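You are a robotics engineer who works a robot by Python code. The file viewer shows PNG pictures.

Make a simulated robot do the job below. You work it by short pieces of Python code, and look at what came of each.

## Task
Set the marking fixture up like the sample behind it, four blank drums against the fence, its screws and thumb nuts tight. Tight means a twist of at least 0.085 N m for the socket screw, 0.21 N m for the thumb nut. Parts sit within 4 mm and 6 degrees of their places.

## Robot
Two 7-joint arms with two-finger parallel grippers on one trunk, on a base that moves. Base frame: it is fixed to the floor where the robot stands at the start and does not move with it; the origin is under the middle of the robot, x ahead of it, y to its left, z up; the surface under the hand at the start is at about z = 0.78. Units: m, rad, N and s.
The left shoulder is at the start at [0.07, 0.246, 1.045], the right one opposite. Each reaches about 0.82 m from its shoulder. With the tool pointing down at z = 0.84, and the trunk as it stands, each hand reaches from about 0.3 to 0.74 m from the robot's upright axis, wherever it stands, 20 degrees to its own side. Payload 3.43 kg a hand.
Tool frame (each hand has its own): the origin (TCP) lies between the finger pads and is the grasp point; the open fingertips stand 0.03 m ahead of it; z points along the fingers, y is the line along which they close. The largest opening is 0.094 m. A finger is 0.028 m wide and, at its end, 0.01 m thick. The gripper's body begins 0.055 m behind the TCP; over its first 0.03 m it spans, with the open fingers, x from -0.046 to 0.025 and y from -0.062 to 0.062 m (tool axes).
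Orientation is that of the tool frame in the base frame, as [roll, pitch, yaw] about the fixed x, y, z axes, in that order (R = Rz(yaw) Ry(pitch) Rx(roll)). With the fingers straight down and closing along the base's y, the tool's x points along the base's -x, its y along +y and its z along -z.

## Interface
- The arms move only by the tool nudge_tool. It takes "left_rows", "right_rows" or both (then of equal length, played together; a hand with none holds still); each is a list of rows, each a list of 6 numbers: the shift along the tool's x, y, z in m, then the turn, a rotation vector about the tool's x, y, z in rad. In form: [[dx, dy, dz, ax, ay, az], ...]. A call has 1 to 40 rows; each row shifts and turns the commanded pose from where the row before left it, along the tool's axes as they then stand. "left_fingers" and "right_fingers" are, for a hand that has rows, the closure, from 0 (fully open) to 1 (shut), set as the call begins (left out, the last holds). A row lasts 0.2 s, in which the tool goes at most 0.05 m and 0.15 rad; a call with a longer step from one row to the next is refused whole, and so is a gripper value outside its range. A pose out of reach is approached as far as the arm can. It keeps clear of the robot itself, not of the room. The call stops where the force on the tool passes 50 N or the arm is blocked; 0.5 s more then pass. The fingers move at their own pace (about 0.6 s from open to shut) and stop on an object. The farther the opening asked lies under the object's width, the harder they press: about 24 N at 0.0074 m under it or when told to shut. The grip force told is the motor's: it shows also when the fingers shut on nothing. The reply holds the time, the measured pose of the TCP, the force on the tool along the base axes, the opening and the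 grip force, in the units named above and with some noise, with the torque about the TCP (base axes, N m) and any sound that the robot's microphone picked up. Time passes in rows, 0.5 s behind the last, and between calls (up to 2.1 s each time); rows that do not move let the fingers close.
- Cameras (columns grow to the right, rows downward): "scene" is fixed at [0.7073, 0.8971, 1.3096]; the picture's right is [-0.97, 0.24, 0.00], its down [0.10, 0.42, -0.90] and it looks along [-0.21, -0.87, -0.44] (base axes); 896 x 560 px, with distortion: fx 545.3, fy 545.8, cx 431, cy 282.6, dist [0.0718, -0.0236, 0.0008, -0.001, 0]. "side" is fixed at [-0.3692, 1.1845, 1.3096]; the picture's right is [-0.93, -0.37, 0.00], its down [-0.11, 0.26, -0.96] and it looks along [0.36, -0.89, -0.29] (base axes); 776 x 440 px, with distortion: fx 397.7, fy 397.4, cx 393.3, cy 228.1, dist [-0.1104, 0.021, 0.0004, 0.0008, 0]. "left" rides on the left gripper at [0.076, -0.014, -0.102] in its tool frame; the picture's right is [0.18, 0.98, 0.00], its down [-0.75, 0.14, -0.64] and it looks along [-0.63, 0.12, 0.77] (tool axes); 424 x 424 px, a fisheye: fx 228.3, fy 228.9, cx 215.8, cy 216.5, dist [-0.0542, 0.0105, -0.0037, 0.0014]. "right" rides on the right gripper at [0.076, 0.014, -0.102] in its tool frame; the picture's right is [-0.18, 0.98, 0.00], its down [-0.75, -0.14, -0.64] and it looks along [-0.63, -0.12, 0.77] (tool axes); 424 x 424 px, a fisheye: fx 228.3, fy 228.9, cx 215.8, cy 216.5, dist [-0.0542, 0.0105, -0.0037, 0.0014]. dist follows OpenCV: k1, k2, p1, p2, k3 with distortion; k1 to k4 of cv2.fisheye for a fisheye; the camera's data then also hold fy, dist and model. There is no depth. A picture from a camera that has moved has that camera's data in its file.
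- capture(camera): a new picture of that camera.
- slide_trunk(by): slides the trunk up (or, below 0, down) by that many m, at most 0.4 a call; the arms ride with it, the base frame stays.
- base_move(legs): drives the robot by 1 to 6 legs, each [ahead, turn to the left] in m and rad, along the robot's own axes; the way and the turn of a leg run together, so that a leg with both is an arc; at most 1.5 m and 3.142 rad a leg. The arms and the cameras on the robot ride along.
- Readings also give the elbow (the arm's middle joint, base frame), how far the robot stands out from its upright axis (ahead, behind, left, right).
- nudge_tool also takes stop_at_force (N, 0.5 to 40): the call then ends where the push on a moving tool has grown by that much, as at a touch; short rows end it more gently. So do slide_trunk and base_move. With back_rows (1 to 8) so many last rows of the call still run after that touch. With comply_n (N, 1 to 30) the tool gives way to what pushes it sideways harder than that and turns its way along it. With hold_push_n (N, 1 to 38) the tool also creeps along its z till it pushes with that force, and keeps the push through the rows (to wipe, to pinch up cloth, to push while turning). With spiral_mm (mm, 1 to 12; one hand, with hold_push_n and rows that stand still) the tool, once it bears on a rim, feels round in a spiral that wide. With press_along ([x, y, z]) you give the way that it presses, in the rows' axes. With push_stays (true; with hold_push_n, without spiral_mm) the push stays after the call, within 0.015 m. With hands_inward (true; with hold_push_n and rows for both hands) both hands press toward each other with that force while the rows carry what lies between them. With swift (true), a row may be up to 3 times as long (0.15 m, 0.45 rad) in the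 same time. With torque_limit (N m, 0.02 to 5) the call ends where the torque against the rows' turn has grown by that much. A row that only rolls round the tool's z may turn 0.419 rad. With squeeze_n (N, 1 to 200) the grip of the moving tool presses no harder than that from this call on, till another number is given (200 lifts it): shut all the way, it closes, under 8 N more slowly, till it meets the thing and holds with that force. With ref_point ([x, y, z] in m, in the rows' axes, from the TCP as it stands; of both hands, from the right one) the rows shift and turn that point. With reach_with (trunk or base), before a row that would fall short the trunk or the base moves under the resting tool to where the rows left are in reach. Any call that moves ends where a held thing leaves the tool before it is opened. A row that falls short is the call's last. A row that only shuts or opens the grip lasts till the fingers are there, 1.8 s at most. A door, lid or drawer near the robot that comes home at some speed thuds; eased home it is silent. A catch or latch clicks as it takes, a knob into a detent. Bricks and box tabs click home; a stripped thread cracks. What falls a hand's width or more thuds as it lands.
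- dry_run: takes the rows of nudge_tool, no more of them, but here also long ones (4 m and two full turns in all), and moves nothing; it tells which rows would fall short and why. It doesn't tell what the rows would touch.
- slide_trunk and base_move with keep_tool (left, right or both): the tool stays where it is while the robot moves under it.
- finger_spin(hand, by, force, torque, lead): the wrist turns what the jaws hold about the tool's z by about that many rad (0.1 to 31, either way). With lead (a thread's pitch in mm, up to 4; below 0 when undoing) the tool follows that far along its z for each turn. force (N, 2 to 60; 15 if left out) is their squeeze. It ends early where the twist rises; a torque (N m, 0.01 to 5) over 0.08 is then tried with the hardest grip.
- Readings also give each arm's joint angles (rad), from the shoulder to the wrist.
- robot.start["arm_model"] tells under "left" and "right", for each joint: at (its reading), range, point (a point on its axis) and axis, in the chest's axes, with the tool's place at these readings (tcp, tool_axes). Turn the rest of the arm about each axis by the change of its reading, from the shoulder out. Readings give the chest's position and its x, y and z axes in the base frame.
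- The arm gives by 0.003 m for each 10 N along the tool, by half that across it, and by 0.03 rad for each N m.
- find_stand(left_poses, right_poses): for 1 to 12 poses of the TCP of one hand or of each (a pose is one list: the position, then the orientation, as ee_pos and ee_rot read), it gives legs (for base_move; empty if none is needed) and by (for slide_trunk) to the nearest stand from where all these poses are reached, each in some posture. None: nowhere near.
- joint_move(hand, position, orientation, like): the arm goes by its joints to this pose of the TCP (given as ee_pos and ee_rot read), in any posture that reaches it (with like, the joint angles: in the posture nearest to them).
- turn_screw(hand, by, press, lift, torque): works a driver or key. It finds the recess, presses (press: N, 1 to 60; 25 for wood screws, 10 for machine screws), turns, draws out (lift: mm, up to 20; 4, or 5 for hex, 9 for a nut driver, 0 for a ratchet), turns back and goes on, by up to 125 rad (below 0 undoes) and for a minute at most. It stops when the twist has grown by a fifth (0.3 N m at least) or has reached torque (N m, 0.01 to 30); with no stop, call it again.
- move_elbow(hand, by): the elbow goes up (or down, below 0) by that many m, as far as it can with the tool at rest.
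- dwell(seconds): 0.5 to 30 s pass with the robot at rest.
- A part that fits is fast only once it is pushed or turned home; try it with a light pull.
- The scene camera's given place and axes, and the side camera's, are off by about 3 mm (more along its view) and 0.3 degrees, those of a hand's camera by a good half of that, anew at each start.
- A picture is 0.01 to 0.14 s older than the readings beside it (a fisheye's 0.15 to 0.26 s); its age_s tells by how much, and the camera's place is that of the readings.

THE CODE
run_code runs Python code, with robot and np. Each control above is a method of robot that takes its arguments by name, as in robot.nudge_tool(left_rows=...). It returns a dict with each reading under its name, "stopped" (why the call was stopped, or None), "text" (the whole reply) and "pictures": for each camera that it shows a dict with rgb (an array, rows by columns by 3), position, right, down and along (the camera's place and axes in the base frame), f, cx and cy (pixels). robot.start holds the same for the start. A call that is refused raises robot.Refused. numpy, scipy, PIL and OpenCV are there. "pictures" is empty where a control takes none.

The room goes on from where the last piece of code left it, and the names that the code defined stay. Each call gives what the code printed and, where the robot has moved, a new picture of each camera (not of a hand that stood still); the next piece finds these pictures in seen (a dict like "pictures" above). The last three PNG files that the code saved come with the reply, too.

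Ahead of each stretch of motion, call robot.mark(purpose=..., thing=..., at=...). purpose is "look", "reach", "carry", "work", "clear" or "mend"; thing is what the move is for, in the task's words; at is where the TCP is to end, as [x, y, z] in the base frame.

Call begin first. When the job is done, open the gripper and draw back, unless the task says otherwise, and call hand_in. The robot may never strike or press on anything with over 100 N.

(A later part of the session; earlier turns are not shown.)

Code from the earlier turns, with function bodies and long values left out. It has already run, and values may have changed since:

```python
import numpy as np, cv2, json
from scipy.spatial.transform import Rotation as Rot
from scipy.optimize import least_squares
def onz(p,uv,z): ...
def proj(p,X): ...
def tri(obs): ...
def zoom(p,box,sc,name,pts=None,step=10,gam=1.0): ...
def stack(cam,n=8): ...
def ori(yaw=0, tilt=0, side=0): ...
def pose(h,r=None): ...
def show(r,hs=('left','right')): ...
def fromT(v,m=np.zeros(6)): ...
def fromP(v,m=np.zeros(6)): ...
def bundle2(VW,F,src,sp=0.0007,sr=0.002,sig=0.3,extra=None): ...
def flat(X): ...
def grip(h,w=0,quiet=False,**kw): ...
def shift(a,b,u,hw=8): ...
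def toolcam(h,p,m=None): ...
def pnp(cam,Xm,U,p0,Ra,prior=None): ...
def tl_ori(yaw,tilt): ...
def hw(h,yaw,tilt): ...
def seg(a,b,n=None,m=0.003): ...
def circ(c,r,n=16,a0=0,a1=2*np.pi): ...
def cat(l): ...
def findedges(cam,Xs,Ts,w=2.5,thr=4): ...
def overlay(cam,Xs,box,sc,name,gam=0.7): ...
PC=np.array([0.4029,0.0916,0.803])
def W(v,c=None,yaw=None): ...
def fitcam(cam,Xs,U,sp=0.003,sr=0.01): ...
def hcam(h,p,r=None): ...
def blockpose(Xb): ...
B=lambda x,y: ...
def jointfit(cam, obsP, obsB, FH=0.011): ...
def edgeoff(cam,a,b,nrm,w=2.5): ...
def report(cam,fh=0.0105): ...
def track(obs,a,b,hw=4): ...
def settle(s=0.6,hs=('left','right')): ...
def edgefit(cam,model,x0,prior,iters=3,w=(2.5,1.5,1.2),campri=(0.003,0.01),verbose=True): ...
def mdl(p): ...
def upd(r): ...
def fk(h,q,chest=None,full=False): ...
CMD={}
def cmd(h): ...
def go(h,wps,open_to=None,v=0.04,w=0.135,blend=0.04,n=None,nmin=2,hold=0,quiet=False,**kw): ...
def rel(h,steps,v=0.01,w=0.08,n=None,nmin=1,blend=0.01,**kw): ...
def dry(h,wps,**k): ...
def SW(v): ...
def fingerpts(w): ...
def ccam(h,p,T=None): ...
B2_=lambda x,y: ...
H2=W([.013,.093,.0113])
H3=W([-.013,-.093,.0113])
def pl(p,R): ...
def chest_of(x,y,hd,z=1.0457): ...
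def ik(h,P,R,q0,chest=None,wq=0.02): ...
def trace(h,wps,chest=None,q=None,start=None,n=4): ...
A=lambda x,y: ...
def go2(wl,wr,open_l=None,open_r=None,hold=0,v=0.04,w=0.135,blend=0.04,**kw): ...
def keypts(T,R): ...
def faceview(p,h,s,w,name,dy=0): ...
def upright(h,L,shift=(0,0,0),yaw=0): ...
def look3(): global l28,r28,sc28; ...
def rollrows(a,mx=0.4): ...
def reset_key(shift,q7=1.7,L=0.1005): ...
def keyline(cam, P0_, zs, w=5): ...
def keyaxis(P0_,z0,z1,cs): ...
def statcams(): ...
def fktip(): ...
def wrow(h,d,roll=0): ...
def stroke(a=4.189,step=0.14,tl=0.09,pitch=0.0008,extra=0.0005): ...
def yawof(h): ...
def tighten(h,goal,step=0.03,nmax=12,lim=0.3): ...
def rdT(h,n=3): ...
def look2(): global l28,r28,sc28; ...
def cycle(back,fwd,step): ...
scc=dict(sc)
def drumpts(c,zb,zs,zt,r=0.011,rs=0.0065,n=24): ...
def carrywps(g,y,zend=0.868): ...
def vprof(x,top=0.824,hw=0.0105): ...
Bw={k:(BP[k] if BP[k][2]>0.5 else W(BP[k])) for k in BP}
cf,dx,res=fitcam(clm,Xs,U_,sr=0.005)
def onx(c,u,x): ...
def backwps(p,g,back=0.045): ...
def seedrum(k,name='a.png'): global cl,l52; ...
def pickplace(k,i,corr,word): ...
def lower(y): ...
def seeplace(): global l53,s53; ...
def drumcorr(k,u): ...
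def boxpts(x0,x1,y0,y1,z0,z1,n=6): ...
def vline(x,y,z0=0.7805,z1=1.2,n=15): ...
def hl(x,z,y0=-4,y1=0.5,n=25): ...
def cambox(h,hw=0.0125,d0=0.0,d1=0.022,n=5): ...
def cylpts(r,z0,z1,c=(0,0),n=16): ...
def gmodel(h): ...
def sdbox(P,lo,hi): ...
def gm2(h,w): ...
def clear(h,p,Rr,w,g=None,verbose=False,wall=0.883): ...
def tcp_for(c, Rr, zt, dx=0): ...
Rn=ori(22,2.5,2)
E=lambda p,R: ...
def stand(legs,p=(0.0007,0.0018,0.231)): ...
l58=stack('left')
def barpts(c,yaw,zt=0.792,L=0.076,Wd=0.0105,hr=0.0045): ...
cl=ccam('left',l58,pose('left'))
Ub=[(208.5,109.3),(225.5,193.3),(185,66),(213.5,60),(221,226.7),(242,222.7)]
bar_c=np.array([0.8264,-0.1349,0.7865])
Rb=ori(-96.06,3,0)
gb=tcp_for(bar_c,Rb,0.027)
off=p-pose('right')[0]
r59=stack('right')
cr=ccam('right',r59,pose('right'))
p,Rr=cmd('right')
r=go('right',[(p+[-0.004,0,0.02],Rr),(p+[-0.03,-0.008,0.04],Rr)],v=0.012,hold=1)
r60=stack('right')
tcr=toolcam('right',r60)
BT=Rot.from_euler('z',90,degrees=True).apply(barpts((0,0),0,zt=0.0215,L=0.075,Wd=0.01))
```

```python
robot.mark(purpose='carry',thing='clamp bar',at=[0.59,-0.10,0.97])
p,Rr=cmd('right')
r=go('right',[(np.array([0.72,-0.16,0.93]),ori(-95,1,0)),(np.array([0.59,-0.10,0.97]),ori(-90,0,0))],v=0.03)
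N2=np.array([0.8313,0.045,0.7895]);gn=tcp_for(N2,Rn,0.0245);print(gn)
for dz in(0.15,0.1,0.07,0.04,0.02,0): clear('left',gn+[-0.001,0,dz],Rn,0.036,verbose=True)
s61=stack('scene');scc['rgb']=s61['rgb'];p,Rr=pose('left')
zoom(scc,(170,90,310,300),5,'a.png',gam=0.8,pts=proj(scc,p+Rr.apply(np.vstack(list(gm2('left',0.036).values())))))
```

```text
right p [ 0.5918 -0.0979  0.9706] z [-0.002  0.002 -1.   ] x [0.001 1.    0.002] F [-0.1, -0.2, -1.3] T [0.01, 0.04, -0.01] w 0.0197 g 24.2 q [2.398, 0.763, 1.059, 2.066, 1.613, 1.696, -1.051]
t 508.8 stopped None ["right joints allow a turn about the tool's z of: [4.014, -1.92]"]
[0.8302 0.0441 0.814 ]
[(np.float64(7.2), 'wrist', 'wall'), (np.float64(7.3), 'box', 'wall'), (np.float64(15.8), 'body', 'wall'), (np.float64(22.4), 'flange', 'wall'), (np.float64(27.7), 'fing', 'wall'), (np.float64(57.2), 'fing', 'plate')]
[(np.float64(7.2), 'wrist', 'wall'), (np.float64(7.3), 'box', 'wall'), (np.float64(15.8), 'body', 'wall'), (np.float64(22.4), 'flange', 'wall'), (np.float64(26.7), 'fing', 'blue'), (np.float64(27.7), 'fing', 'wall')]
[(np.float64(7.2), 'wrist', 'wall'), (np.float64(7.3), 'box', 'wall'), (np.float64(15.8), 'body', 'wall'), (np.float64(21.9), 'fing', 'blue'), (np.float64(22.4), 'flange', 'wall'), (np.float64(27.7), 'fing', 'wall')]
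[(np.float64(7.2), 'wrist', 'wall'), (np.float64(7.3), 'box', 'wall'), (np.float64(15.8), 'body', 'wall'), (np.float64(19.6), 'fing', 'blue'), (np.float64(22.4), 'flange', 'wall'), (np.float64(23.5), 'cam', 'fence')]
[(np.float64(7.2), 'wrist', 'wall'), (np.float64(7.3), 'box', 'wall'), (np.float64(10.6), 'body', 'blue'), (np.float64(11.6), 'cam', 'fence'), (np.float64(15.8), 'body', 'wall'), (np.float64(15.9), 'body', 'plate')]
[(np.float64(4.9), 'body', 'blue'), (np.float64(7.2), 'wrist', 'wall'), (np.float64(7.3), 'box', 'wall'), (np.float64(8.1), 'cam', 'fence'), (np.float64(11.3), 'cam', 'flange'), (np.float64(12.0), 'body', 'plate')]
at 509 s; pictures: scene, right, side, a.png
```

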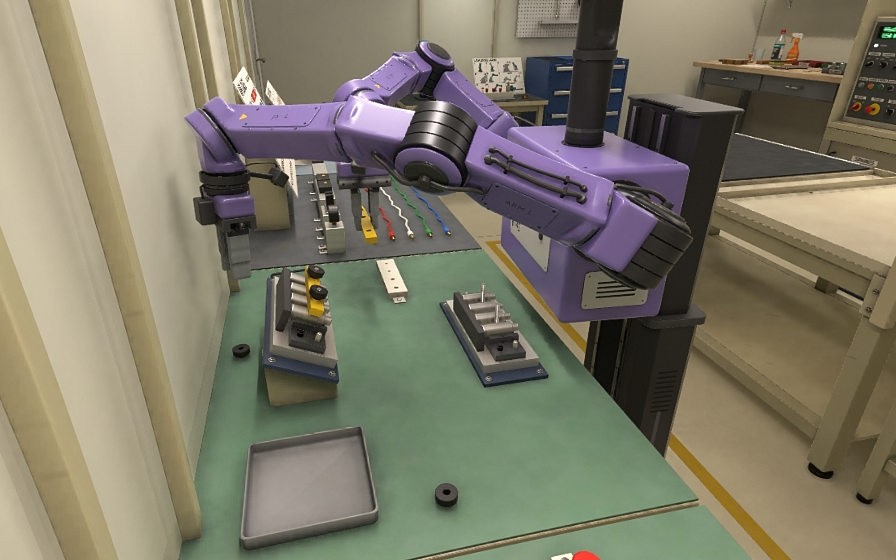

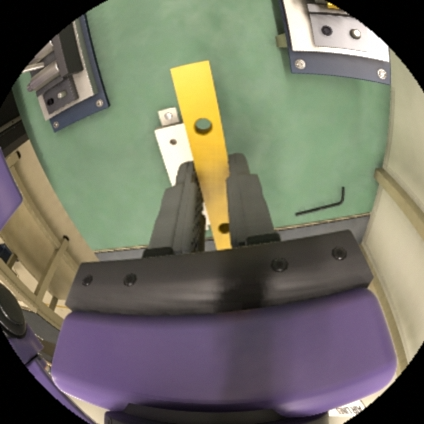

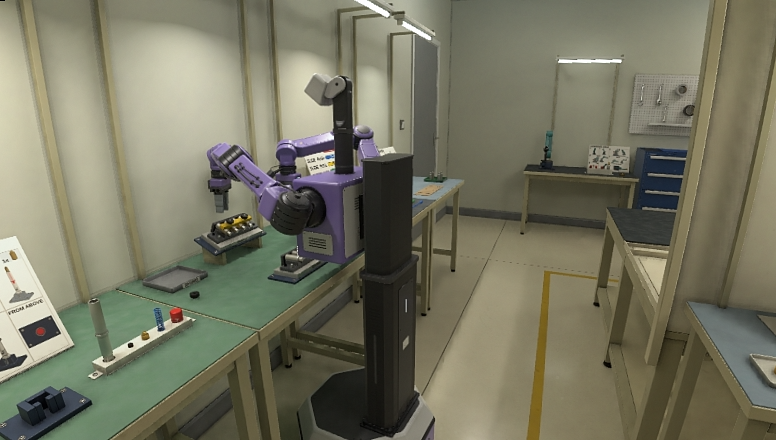

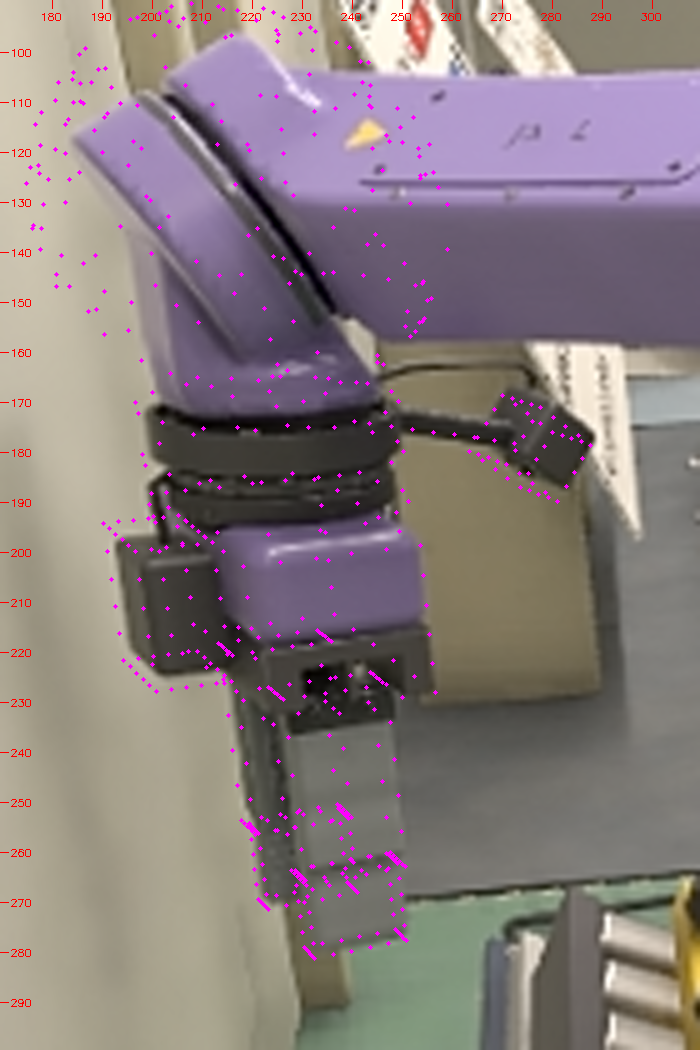

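```python
robot.mark(purpose='reach',thing='far thumb nut',at=gn.tolist())
off=cmd('left')[0]-pose('left')[0];print(off)
r=go('left',[(gn+off+[-0.006,0,0.07],Rn),(gn+off+[-0.003,0,0.04],Rn)],v=0.016,hold=3,blend=0.01)
def seenut(c,zt=0.7946,r_=0.013):
    global l62,s62,cl
    l62=stack('left');s62=stack('scene');scc['rgb']=s62['rgb'];p,Rr=pose('left');cl=ccam('left',l62,(p,Rr))
    C_=cylpts(r_,zt,zt,c=c[:2]);u=proj(cl,[c[0],c[1],zt]).astype(int);print('pred',proj(cl,[c[0],c[1],zt]))
    zoom(l62,(u[0]-45,u[1]-40,u[0]+45,u[1]+40),10,'a.png',gam=0.55,pts=proj(cl,C_),step=5)
seenut(N2)
p,Rr=pose('left');zoom(scc,(195,200,335,370),6,'b.png',gam=0.8,pts=proj(scc,p+Rr.apply(np.vstack([gm2('left',0.036)[k] for k in('body','box','cam')]))))
```

```text
[0.0007 0.0002 0.0022]
left p [0.8263 0.0439 0.8544] z [ 0.044  0.033 -0.998] x [-0.928 -0.369 -0.053] F [0.4, -0.1, -0.8] T [0.01, -0.03, -0.02] w 0.0362 g 0.0 q [1.909, -0.14, 0.733, 0.768, -0.278, -1.527, 1.532]
t 511.2 stopped None ["left joints allow a turn about the tool's z of: [4.887, -1.571]"]
pred [209.7978 162.5768]
at 511 s; pictures: scene, left, side, a.png, b.png
```

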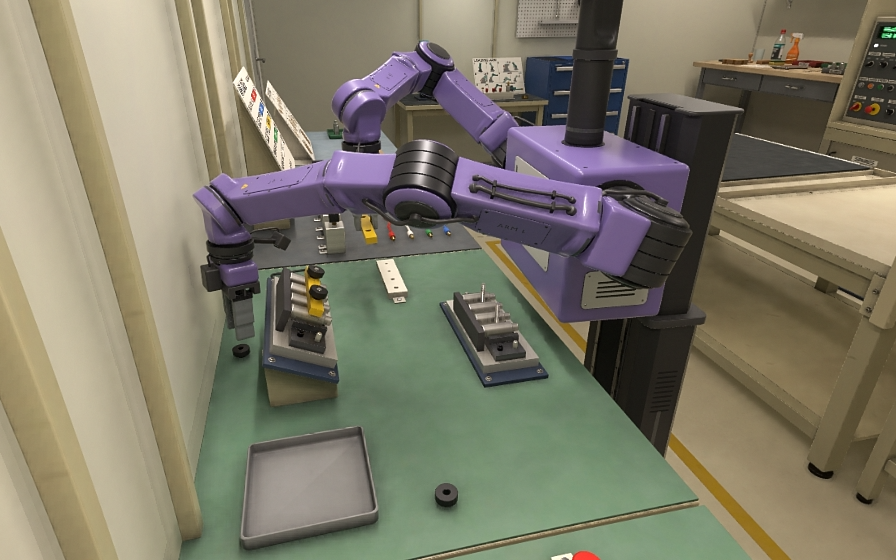

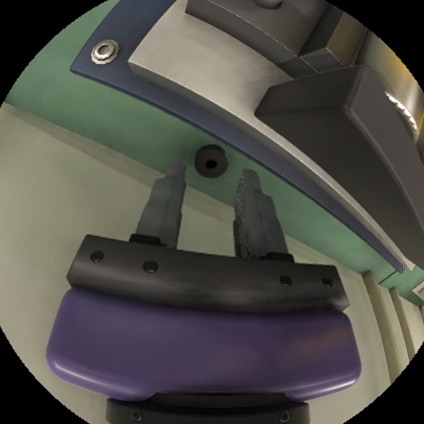

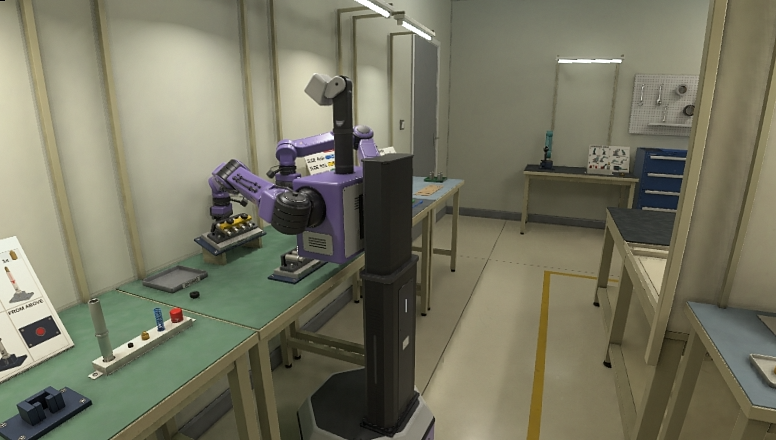

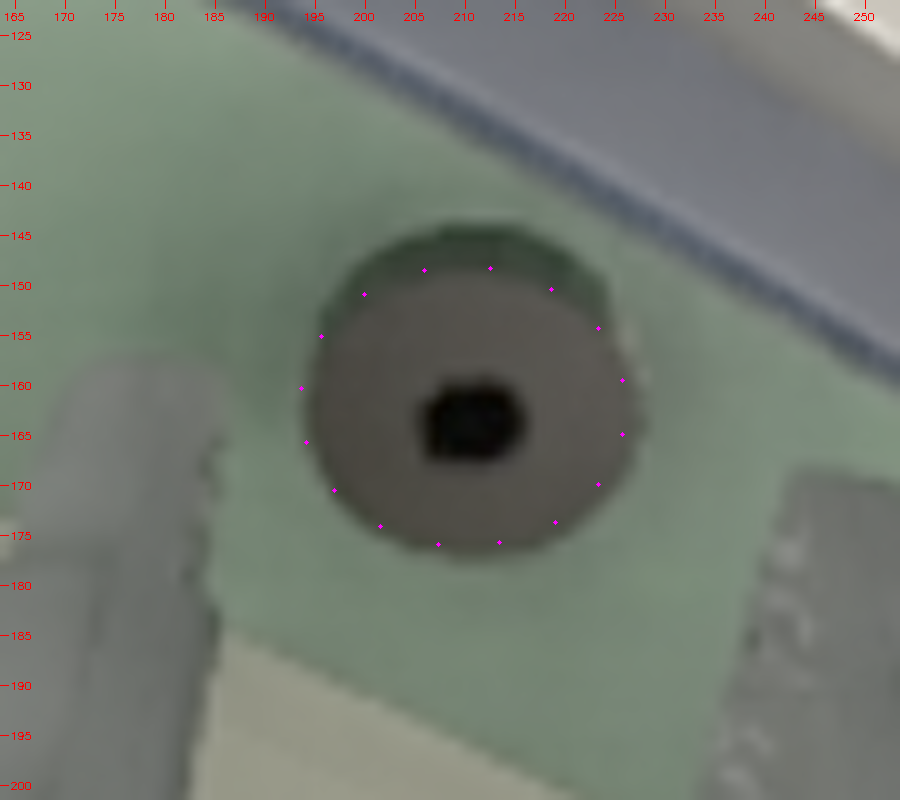

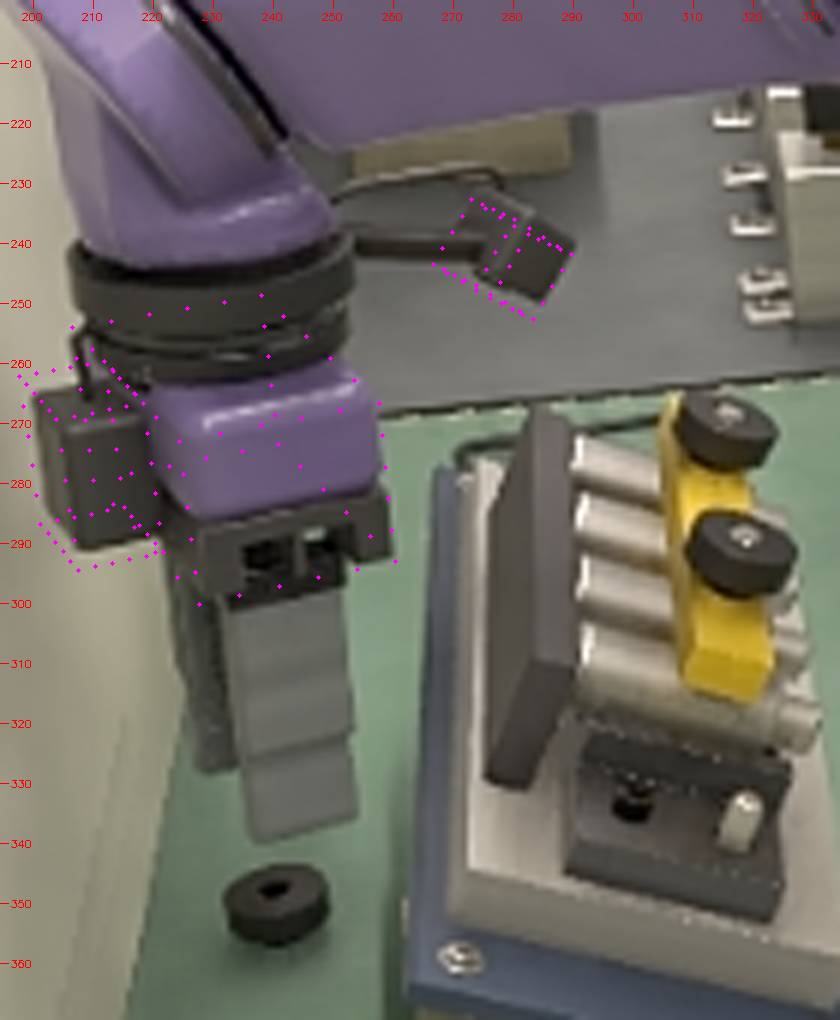

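```python
X=onz(cl,(210.7,163.5),0.7946);print(X)
off=cmd('left')[0]-pose('left')[0];print(off)
gn2=tcp_for([X[0]-0.0005,X[1],0.7895],Rn,0.0245)
r=go('left',[(gn2+off+[-0.0005,0,0.022],Rn),(gn2+off,Rn)],v=0.005,blend=0.01,stop_at_force=4,hold=1)
seenut(X,r_=0.0135)
p,Rr=pose('left');zoom(scc,(195,220,335,380),6,'b.png',gam=0.8)
```

```text
[0.8316 0.0461 0.7946]
[0.0016 0.0004 0.0018]
left p [0.8313 0.0455 0.8141] z [ 0.044  0.033 -0.998] x [-0.928 -0.369 -0.053] F [-0.7, -0.5, 0.2] T [0.03, 0.0, 0.0] w 0.0362 g 0.0 q [1.826, -0.162, 0.696, 0.717, -0.305, -1.464, 1.494]
t 513.9 stopped None ["left joints allow a turn about the tool's z of: [4.712, -1.745]"]
pred [211.7235 187.8954]
at 514 s; pictures: scene, left, side, a.png, b.png
```

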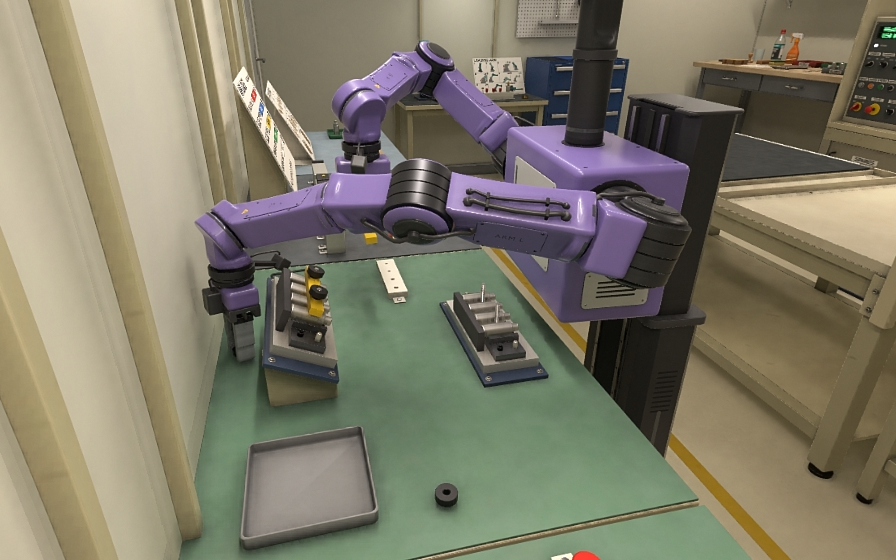

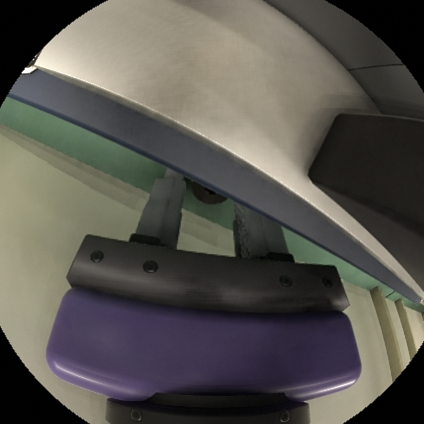

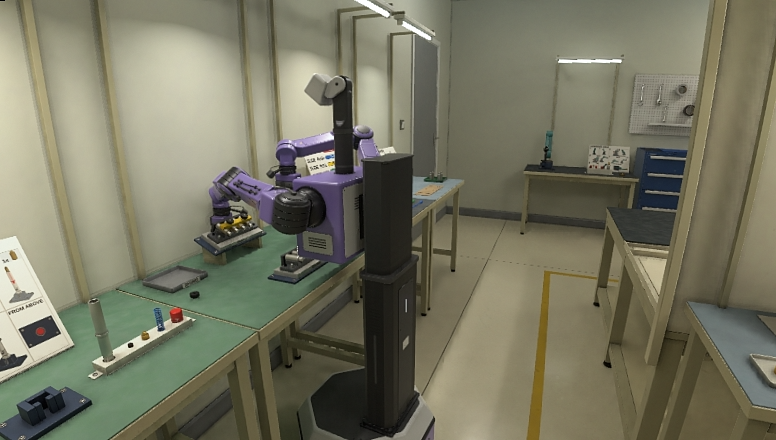

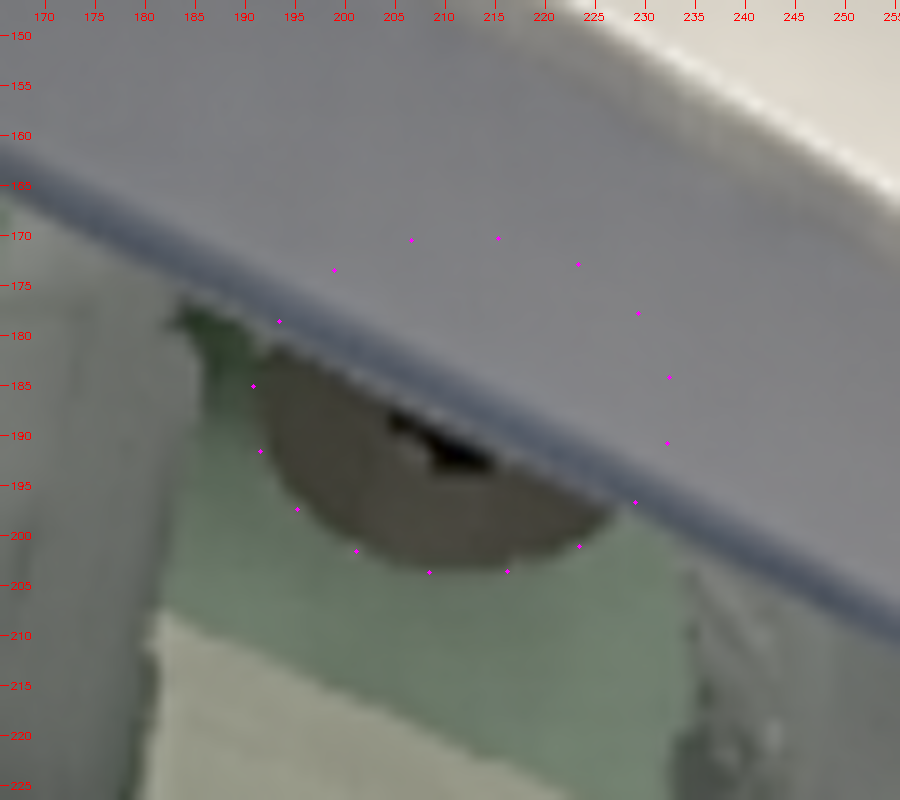

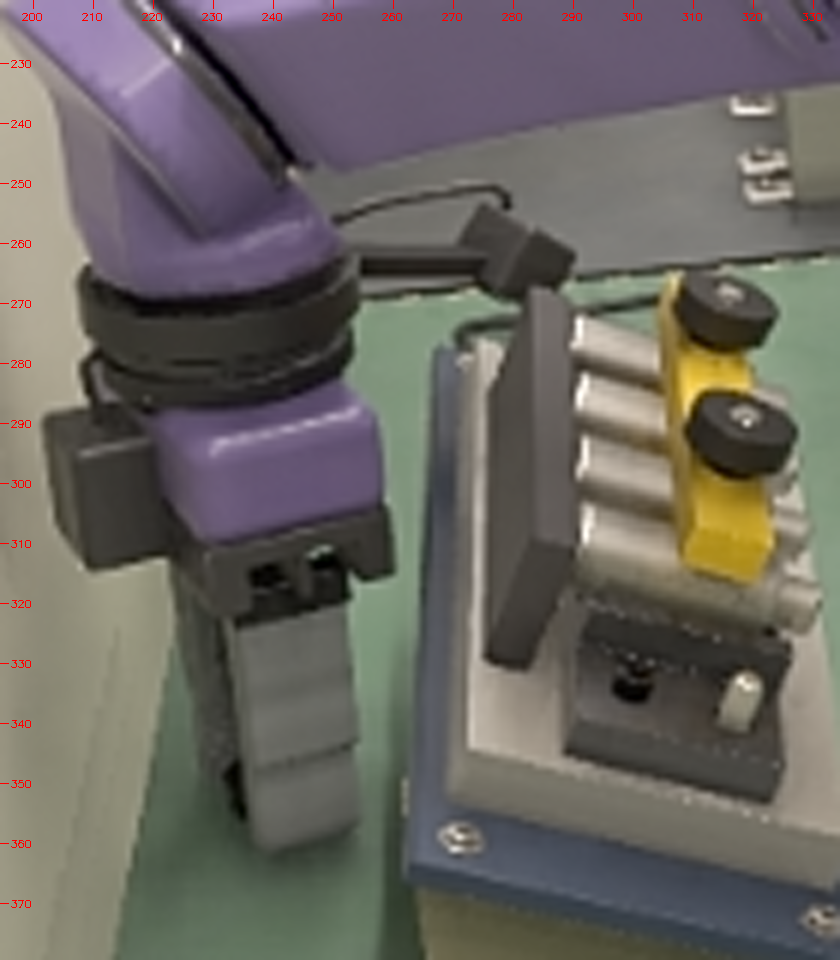

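```python
r=grip('left',0)
assert 0.023<r['left_width']<0.029
NG=(pose('left'),X.copy())
robot.mark(purpose='carry',thing='far thumb nut',at=[0.54,0.33,1.0])
p,Rr=cmd('left')
r=go('left',[(p+[-0.001,0,0.035],Rr)],v=0.008,quiet=True)
r=go('left',[(p+[-0.008,0,0.14],Rr),(np.array([0.79,0.07,1.015]),Rr),(np.array([0.66,0.2,1.02]),ori(15,1,1)),(np.array([0.54,0.33,1.0]),ori(0,0,0))],v=0.035,blend=0.03,hold=2)
l63=stack('left');tcl=toolcam('left',l63)
zoom(l63,(170,140,260,225),10,'a.png',gam=0.55,pts=proj(tcl,np.vstack([cylpts(0.0135,0.0195,0.0195),[[0,0,0.0195]]])),step=5)
```

```text
left p [0.8307 0.0448 0.8141] z [ 0.043  0.034 -0.998] x [-0.925 -0.377 -0.053] F [1.0, 0.2, 0.0] T [-0.02, 0.02, 0.03] w 0.027 g 24.0 q [1.829, -0.162, 0.695, 0.723, -0.304, -1.463, 1.504]
t 514.5 stopped None ["left joints allow a turn about the tool's z of: [4.712, -1.745]"]
left p [0.5403 0.3299 0.9989] z [-0.003 -0.005 -1.   ] x [-1.     0.001  0.003] F [0.2, -0.5, 0.0] T [0.01, 0.0, 0.02] w 0.027 g 24.3 q [2.758, 1.4, 0.901, 2.349, -0.264, -2.271, 1.834]
t 520.8 stopped None ["left joints allow a turn about the tool's z of: [4.887, -1.222]"]
at 521 s; pictures: scene, left, side, a.png
```

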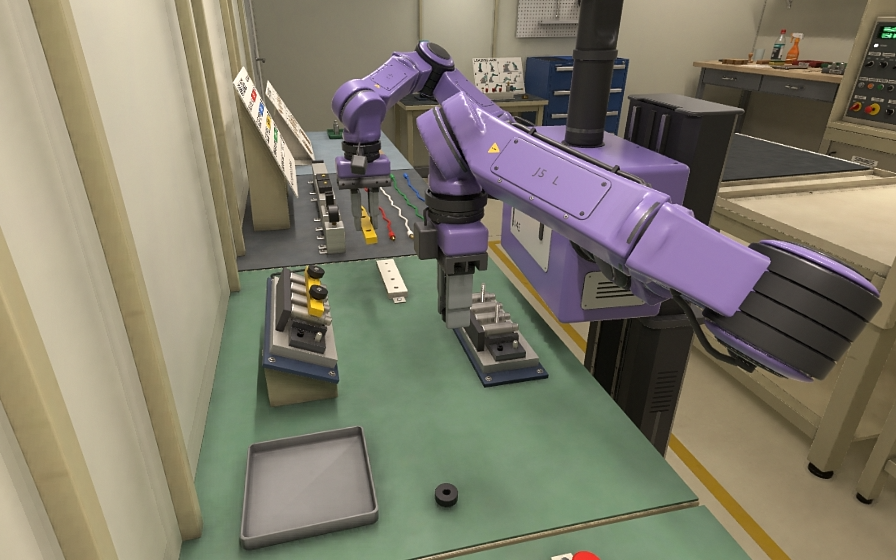

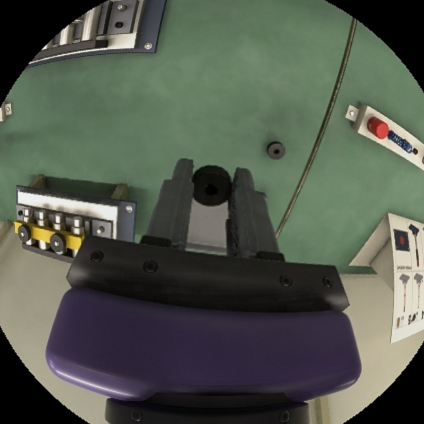

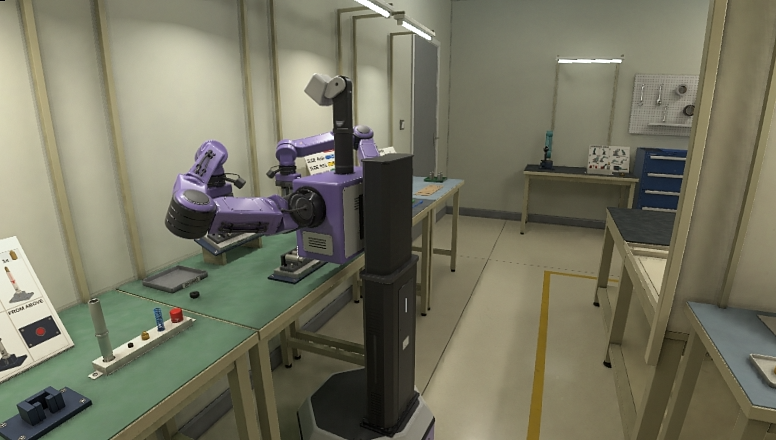

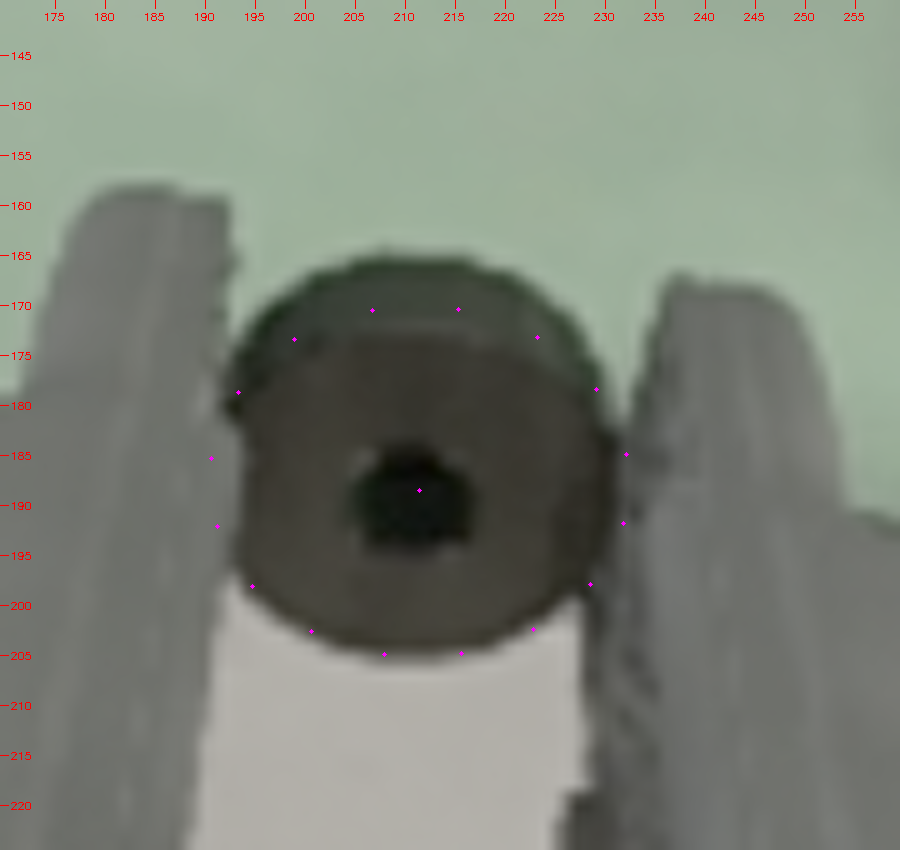

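```python
cl=ccam('left',l63,pose('left'));zoom(l63,(255,130,295,170),18,'b.png',gam=0.6,step=5);N1obs=(cl,l63)
c2=chest_of(0.199-0.17*np.cos(-0.074),0.0721-0.17*np.sin(-0.074),-0.074);dB=np.array([-0.17*np.cos(0.074),0.17*np.sin(0.074),0])
Rbar=ori(-90.17,0,0)
trace('right',[(np.array([0.403,0.0916,0.93]),Rbar),(np.array([0.403,0.0916,0.875]),Rbar)],c2)
trace('left',[(np.array([0.403,0.054,0.93]),ori(0)),(np.array([0.403,0.054,0.885]),ori(0)),(np.array([0.574,0.429,0.88]),ori(0)),(np.array([0.574,0.429,0.813]),ori(0)),(np.array([0.403,0.13,0.885]),ori(0))],c2)
robot.mark(purpose='carry',thing='clamp bar (step back to the fixture)',at=(pose('right')[0]+dB).tolist())
r=upd(robot.base_move(legs=[[-0.17,0]]));CMD.clear();show(r);print(r['robot x, y, heading'],r['chest position'])
```

```text
right [0.403  0.0916 0.93  ] err mm 0.0 worst 0.0 ang 0.000 [ 2.19  0.23  1.25  1.89  1.68  1.51 -0.61] elbow [ 0.32 -0.22  1.21]
right [0.403  0.0916 0.875 ] err mm 0.0 worst 0.0 ang 0.000 [ 2.1   0.2   1.19  1.91  1.61  1.39 -0.51] elbow [ 0.34 -0.22  1.18]
left [0.403 0.054 0.93 ] err mm 0.0 worst 0.0 ang 0.000 [ 2.24  0.32  1.19  1.97 -0.58 -1.47  1.92] elbow [0.35 0.37 1.21]
left [0.403 0.054 0.885] err mm 0.0 worst 0.0 ang 0.000 [ 2.17  0.3   1.14  1.99 -0.72 -1.37  1.93] elbow [0.37 0.37 1.2 ]
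left [0.574 0.429 0.88 ] err mm 0.0 worst 0.0 ang 0.000 [ 2.15  1.14  0.91  1.67 -0.82 -1.72  1.04] elbow [0.27 0.57 1.11]
left [0.574 0.429 0.813] err mm 0.0 worst 0.0 ang 0.000 [ 2.02  1.13  0.89  1.66 -0.95 -1.53  0.97] elbow [0.28 0.56 1.09]
left [0.403 0.13  0.885] err mm 0.0 worst 0.0 ang 0.000 [ 2.21  0.57  1.07  2.18 -0.78 -1.41  1.88] elbow [0.35 0.44 1.19]
left p [0.3736 0.3422 0.9988] z [-0.005 -0.005 -1.   ] x [-1.     0.001  0.005] F [0.4, -0.3, 1.3] T [0.0, 0.0, -0.01] w 0.027 g 24.4 q [2.758, 1.4, 0.901, 2.347, -0.262, -2.271, 1.834]
right p [ 0.4259 -0.0855  0.9699] z [ 0.002 -0.002 -1.   ] x [-0.     1.    -0.002] F [-0.2, -0.9, -0.3] T [0.02, 0.01, -0.01] w 0.0197 g 24.1 q [2.398, 0.763, 1.059, 2.07, 1.609, 1.695, -1.045]
t 522.8 stopped None []
[0.027, 0.0843, -0.07] [0.0301, 0.0824, 1.0393]
at 523 s; pictures: scene, right, left, side, b.png
```

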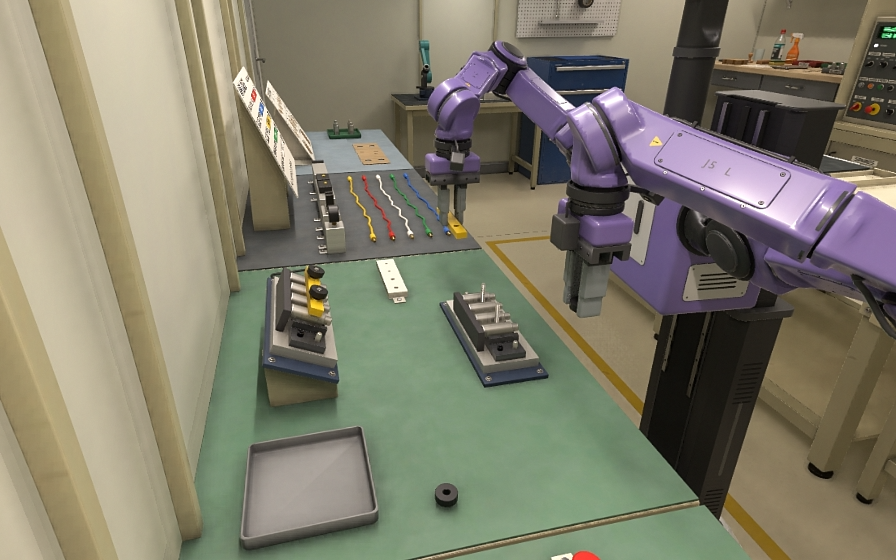

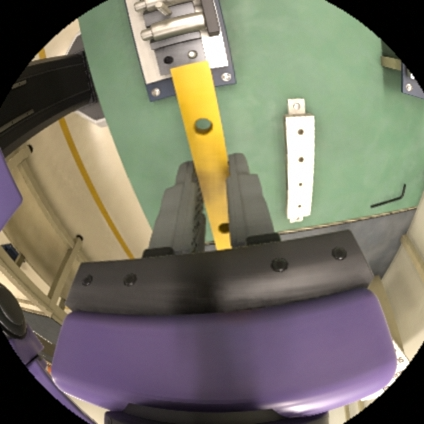

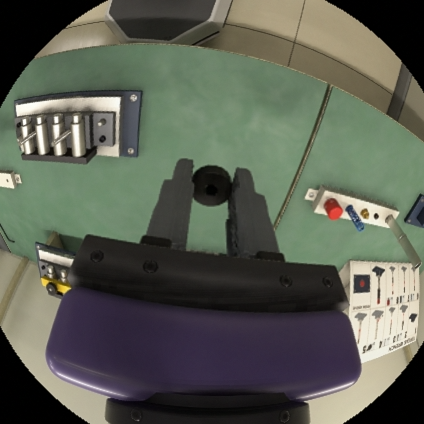

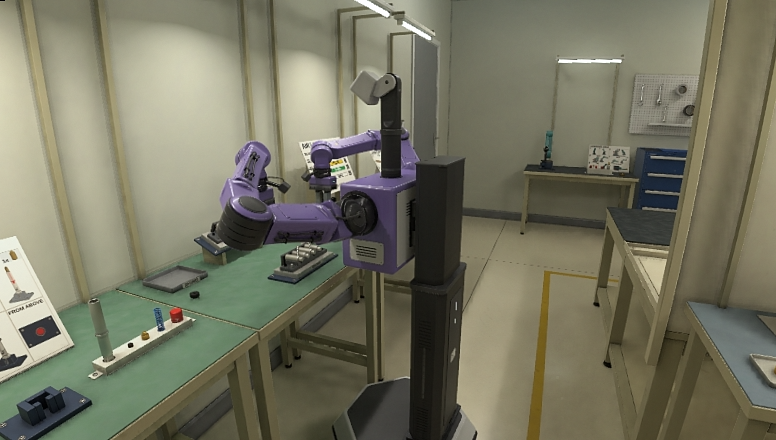

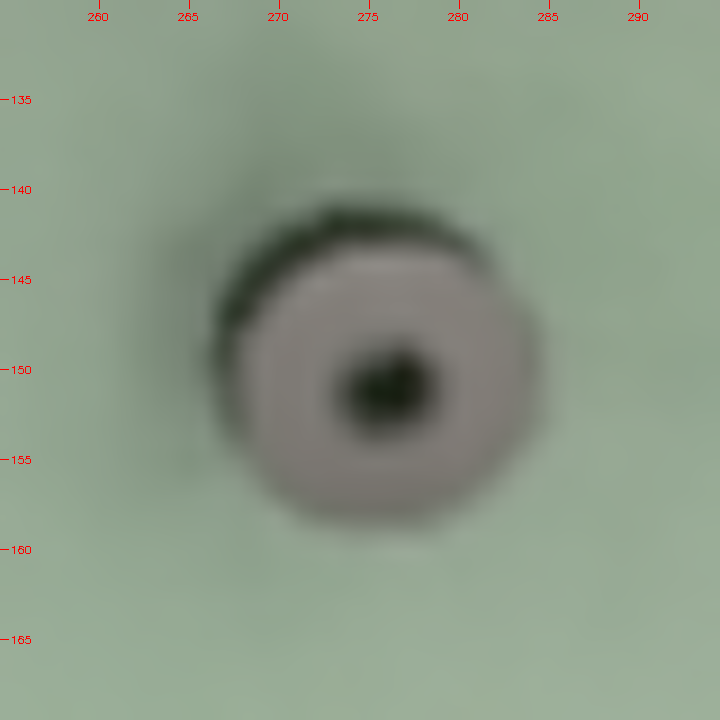

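```python
r64=stack('right');tcr=toolcam('right',r64)
Um=np.array([(202.3,126),(224.2,227.6),(169.7,68),(208.3,59.7)]);Xm=np.array([[0.038,0,0],[-0.038,0,0],[0.075,-0.01,0],[0.075,0.01,0]])
f=lambda x:np.r_[(proj(tcr,x[:3]+Rot.from_rotvec([0,x[4],x[3]]).apply(Xm))-Um).ravel(),x[4]/0.02,x[3]/0.02]
s=least_squares(f,[0,0,0.0215,0,0],x_scale=0.002);print(s.x,s.fun.round(2));BX=s.x
robot.mark(purpose='carry',thing='clamp bar onto the studs',at=[0.403,0.0916,0.875])
tb=np.array([PC[0],PC[1],0.9085])-Rbar.apply([BX[0],BX[1],0])
r=go('right',[(np.array([0.412,0.05,0.945]),Rbar),(tb,Rbar)],v=0.03,hold=3,blend=0.02)
def seebar():
    global r65,l65,s65,cr,cl
    r65=stack('right');l65=stack('left');s65=stack('scene');scc['rgb']=s65['rgb'];cr=ccam('right',r65,pose('right'));cl=ccam('left',l65,pose('left'))
seebar()
ST=np.array([W([0,0.038,0.0665]),W([0,-0.038,0.0665])])
zoom(r65,(120,30,310,260),4,'a.png',pts=proj(cr,np.r_[ST,[Bw[k] for k in('B1','B2','C1','C2')]]),gam=0.8)
zoom(scc,(455,255,535,345),10,'b.png',gam=0.8,pts=proj(scc,ST))
zoom(l65,(0,80,150,180),7,'c.png',gam=0.8,pts=proj(cl,ST))
```

```text
[-0.0013 -0.0003  0.0199  0.007  -0.0028] [ 0.27  0.22 -0.   -0.1   0.03 -0.09 -0.28 -0.08 -0.14  0.35]
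right p [0.4037 0.0913 0.9072] z [ 0.003  0.003 -1.   ] x [0.003 1.    0.003] F [-0.8, 0.1, 0.2] T [-0.02, 0.01, 0.02] w 0.0196 g 24.2 q [2.155, 0.225, 1.236, 1.885, 1.651, 1.478, -0.59]
t 525.3 stopped None ["right joints allow a turn about the tool's z of: [3.665, -2.269]"]
at 525 s; pictures: scene, right, side, a.png, b.png, c.png
```

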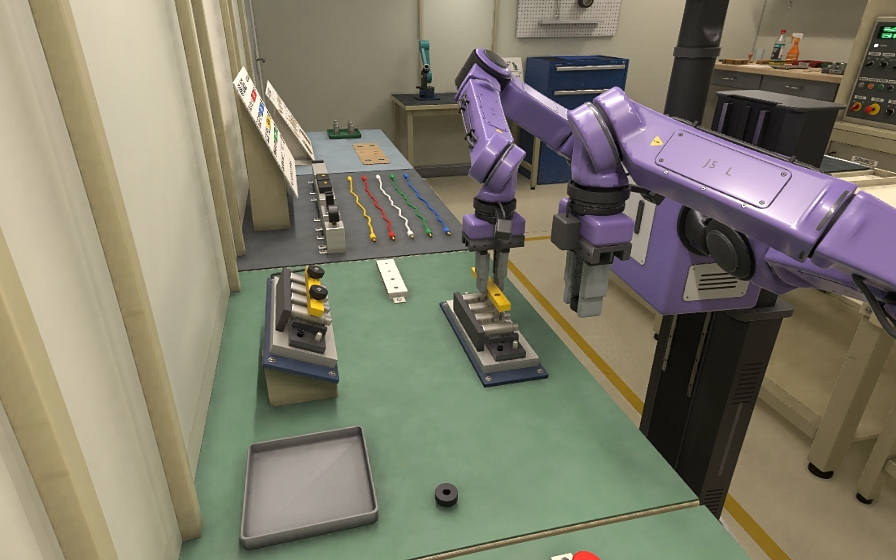

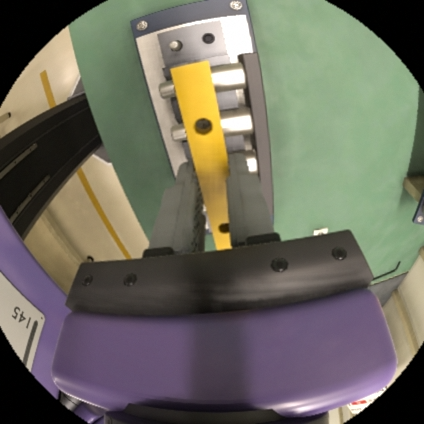

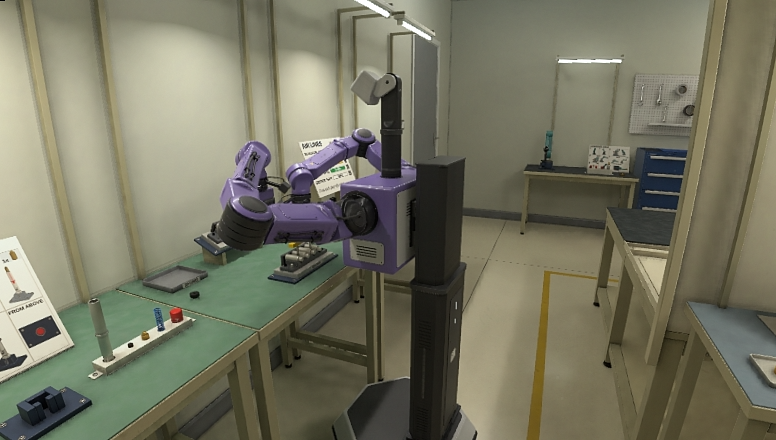

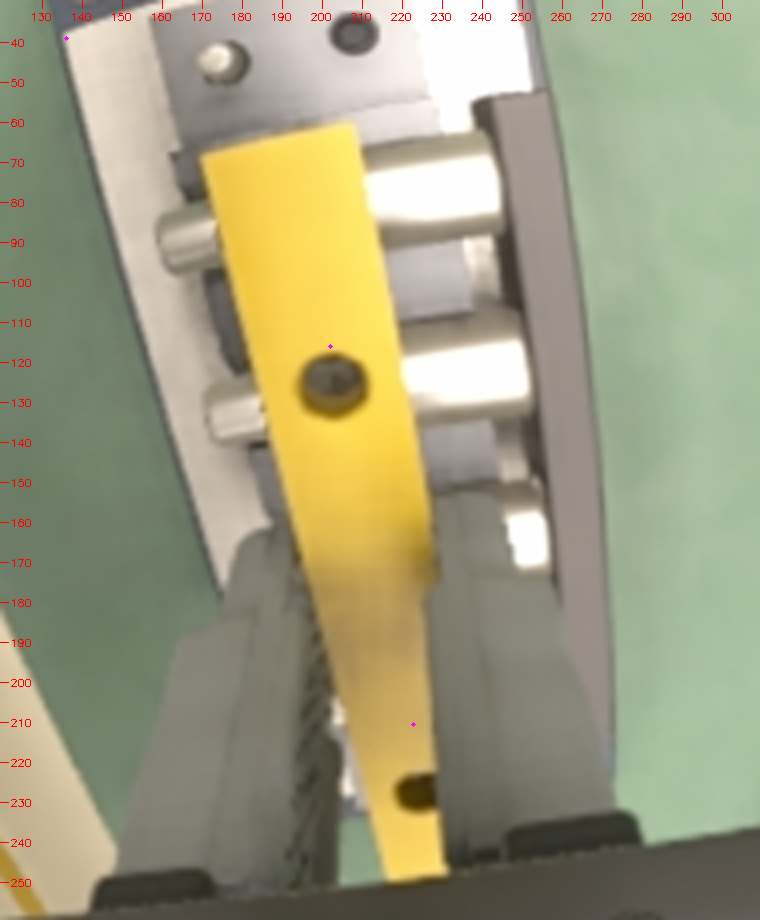

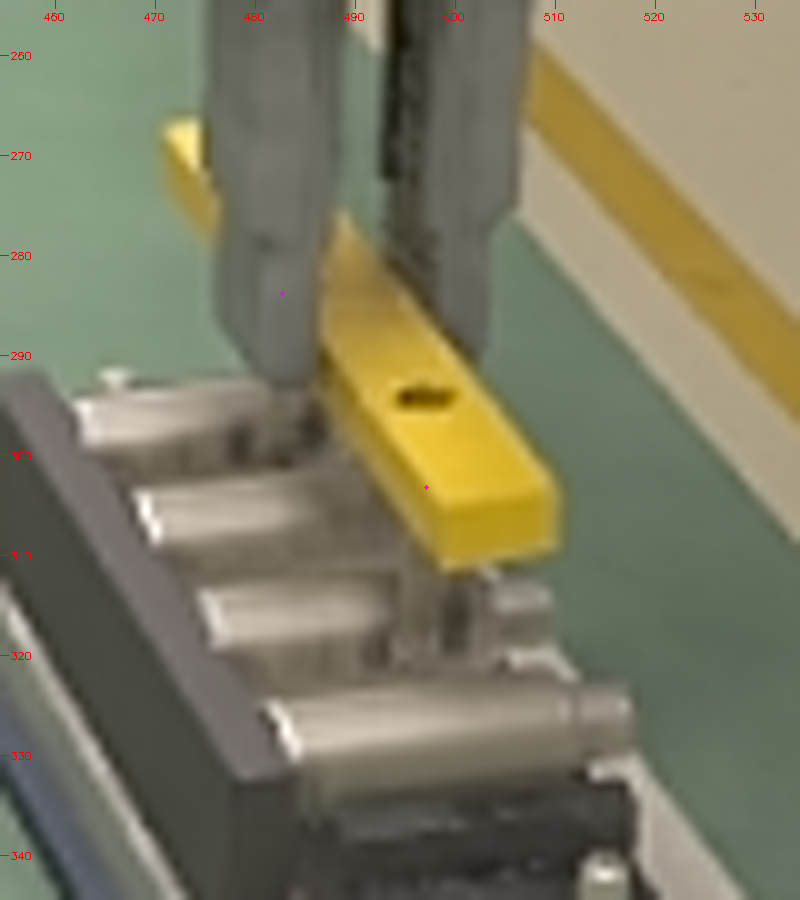

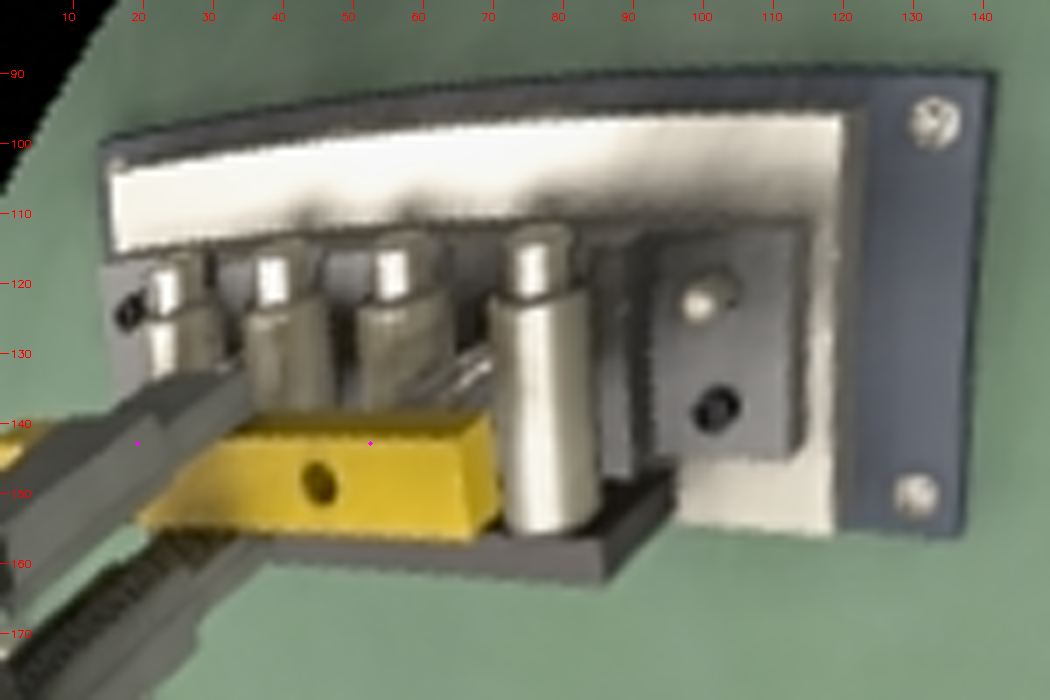

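```python
zoom(r65,(120,0,270,70),8,'a.png',gam=0.8)
# left camera on the plate
Xs=np.array([Bw['B1'],Bw['B2'],Bw['C1'],Bw['C2'],Bw['C3'],H3+[0,0,0.005],H2+[0,0,0.005]])
U_=np.array([(133.3,97),(130.4,150.2),(120,96.2),(118.7,155.8),(15.2,104.3),(18,124.5),(101.3,138.6)])
cfl,dx,res=fitcam(cl,Xs,U_,sr=0.005);print('left',dx,res)
print('hole',tri([(cfl,(45.3,148.5)),(scc,(497,294.2))]),'corners',tri([(cfl,(65.5,141.7)),(scc,(510.3,303))]),tri([(cfl,(67,156.7)),(scc,(498.6,304.7))]))
p,Rr=pose('right');print('by readings',p+Rr.apply(BX[:3]+Rot.from_rotvec([0,BX[4],BX[3]]).apply(Xm[:2])),ST)
print('studs earlier',tri([(scc,(497.2,303)),(cf,(317.5,242.5))]))
```

```text
left [-0.0005 -0.0024  0.0002  0.004  -0.0024 -0.0006] [ 0.2  0.1  0.4  0.2 -0.6 -0.3 -0.6  0.2  0.4  0.  -0.2 -0.   0.5 -0.2]
hole (array([0.4034, 0.1274, 0.8857]), [array([ 0.1, -0.1]), array([-0. , -0.1])]) corners (array([0.3937, 0.1645, 0.8863]), [array([-0.4,  0.4]), array([0.3, 0.3])]) (array([0.414 , 0.1643, 0.8861]), [array([-0.1,  0.1]), array([0.1, 0.1])])
by readings [[0.4039 0.1281 0.8873]
 [0.4031 0.0521 0.8873]] [[0.403  0.1296 0.8695]
 [0.4028 0.0536 0.8695]]
studs earlier (array([0.4029, 0.1295, 0.8698]), [array([0., 0.]), array([ 0., -0.])])
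at 525 s; pictures: a.png
```

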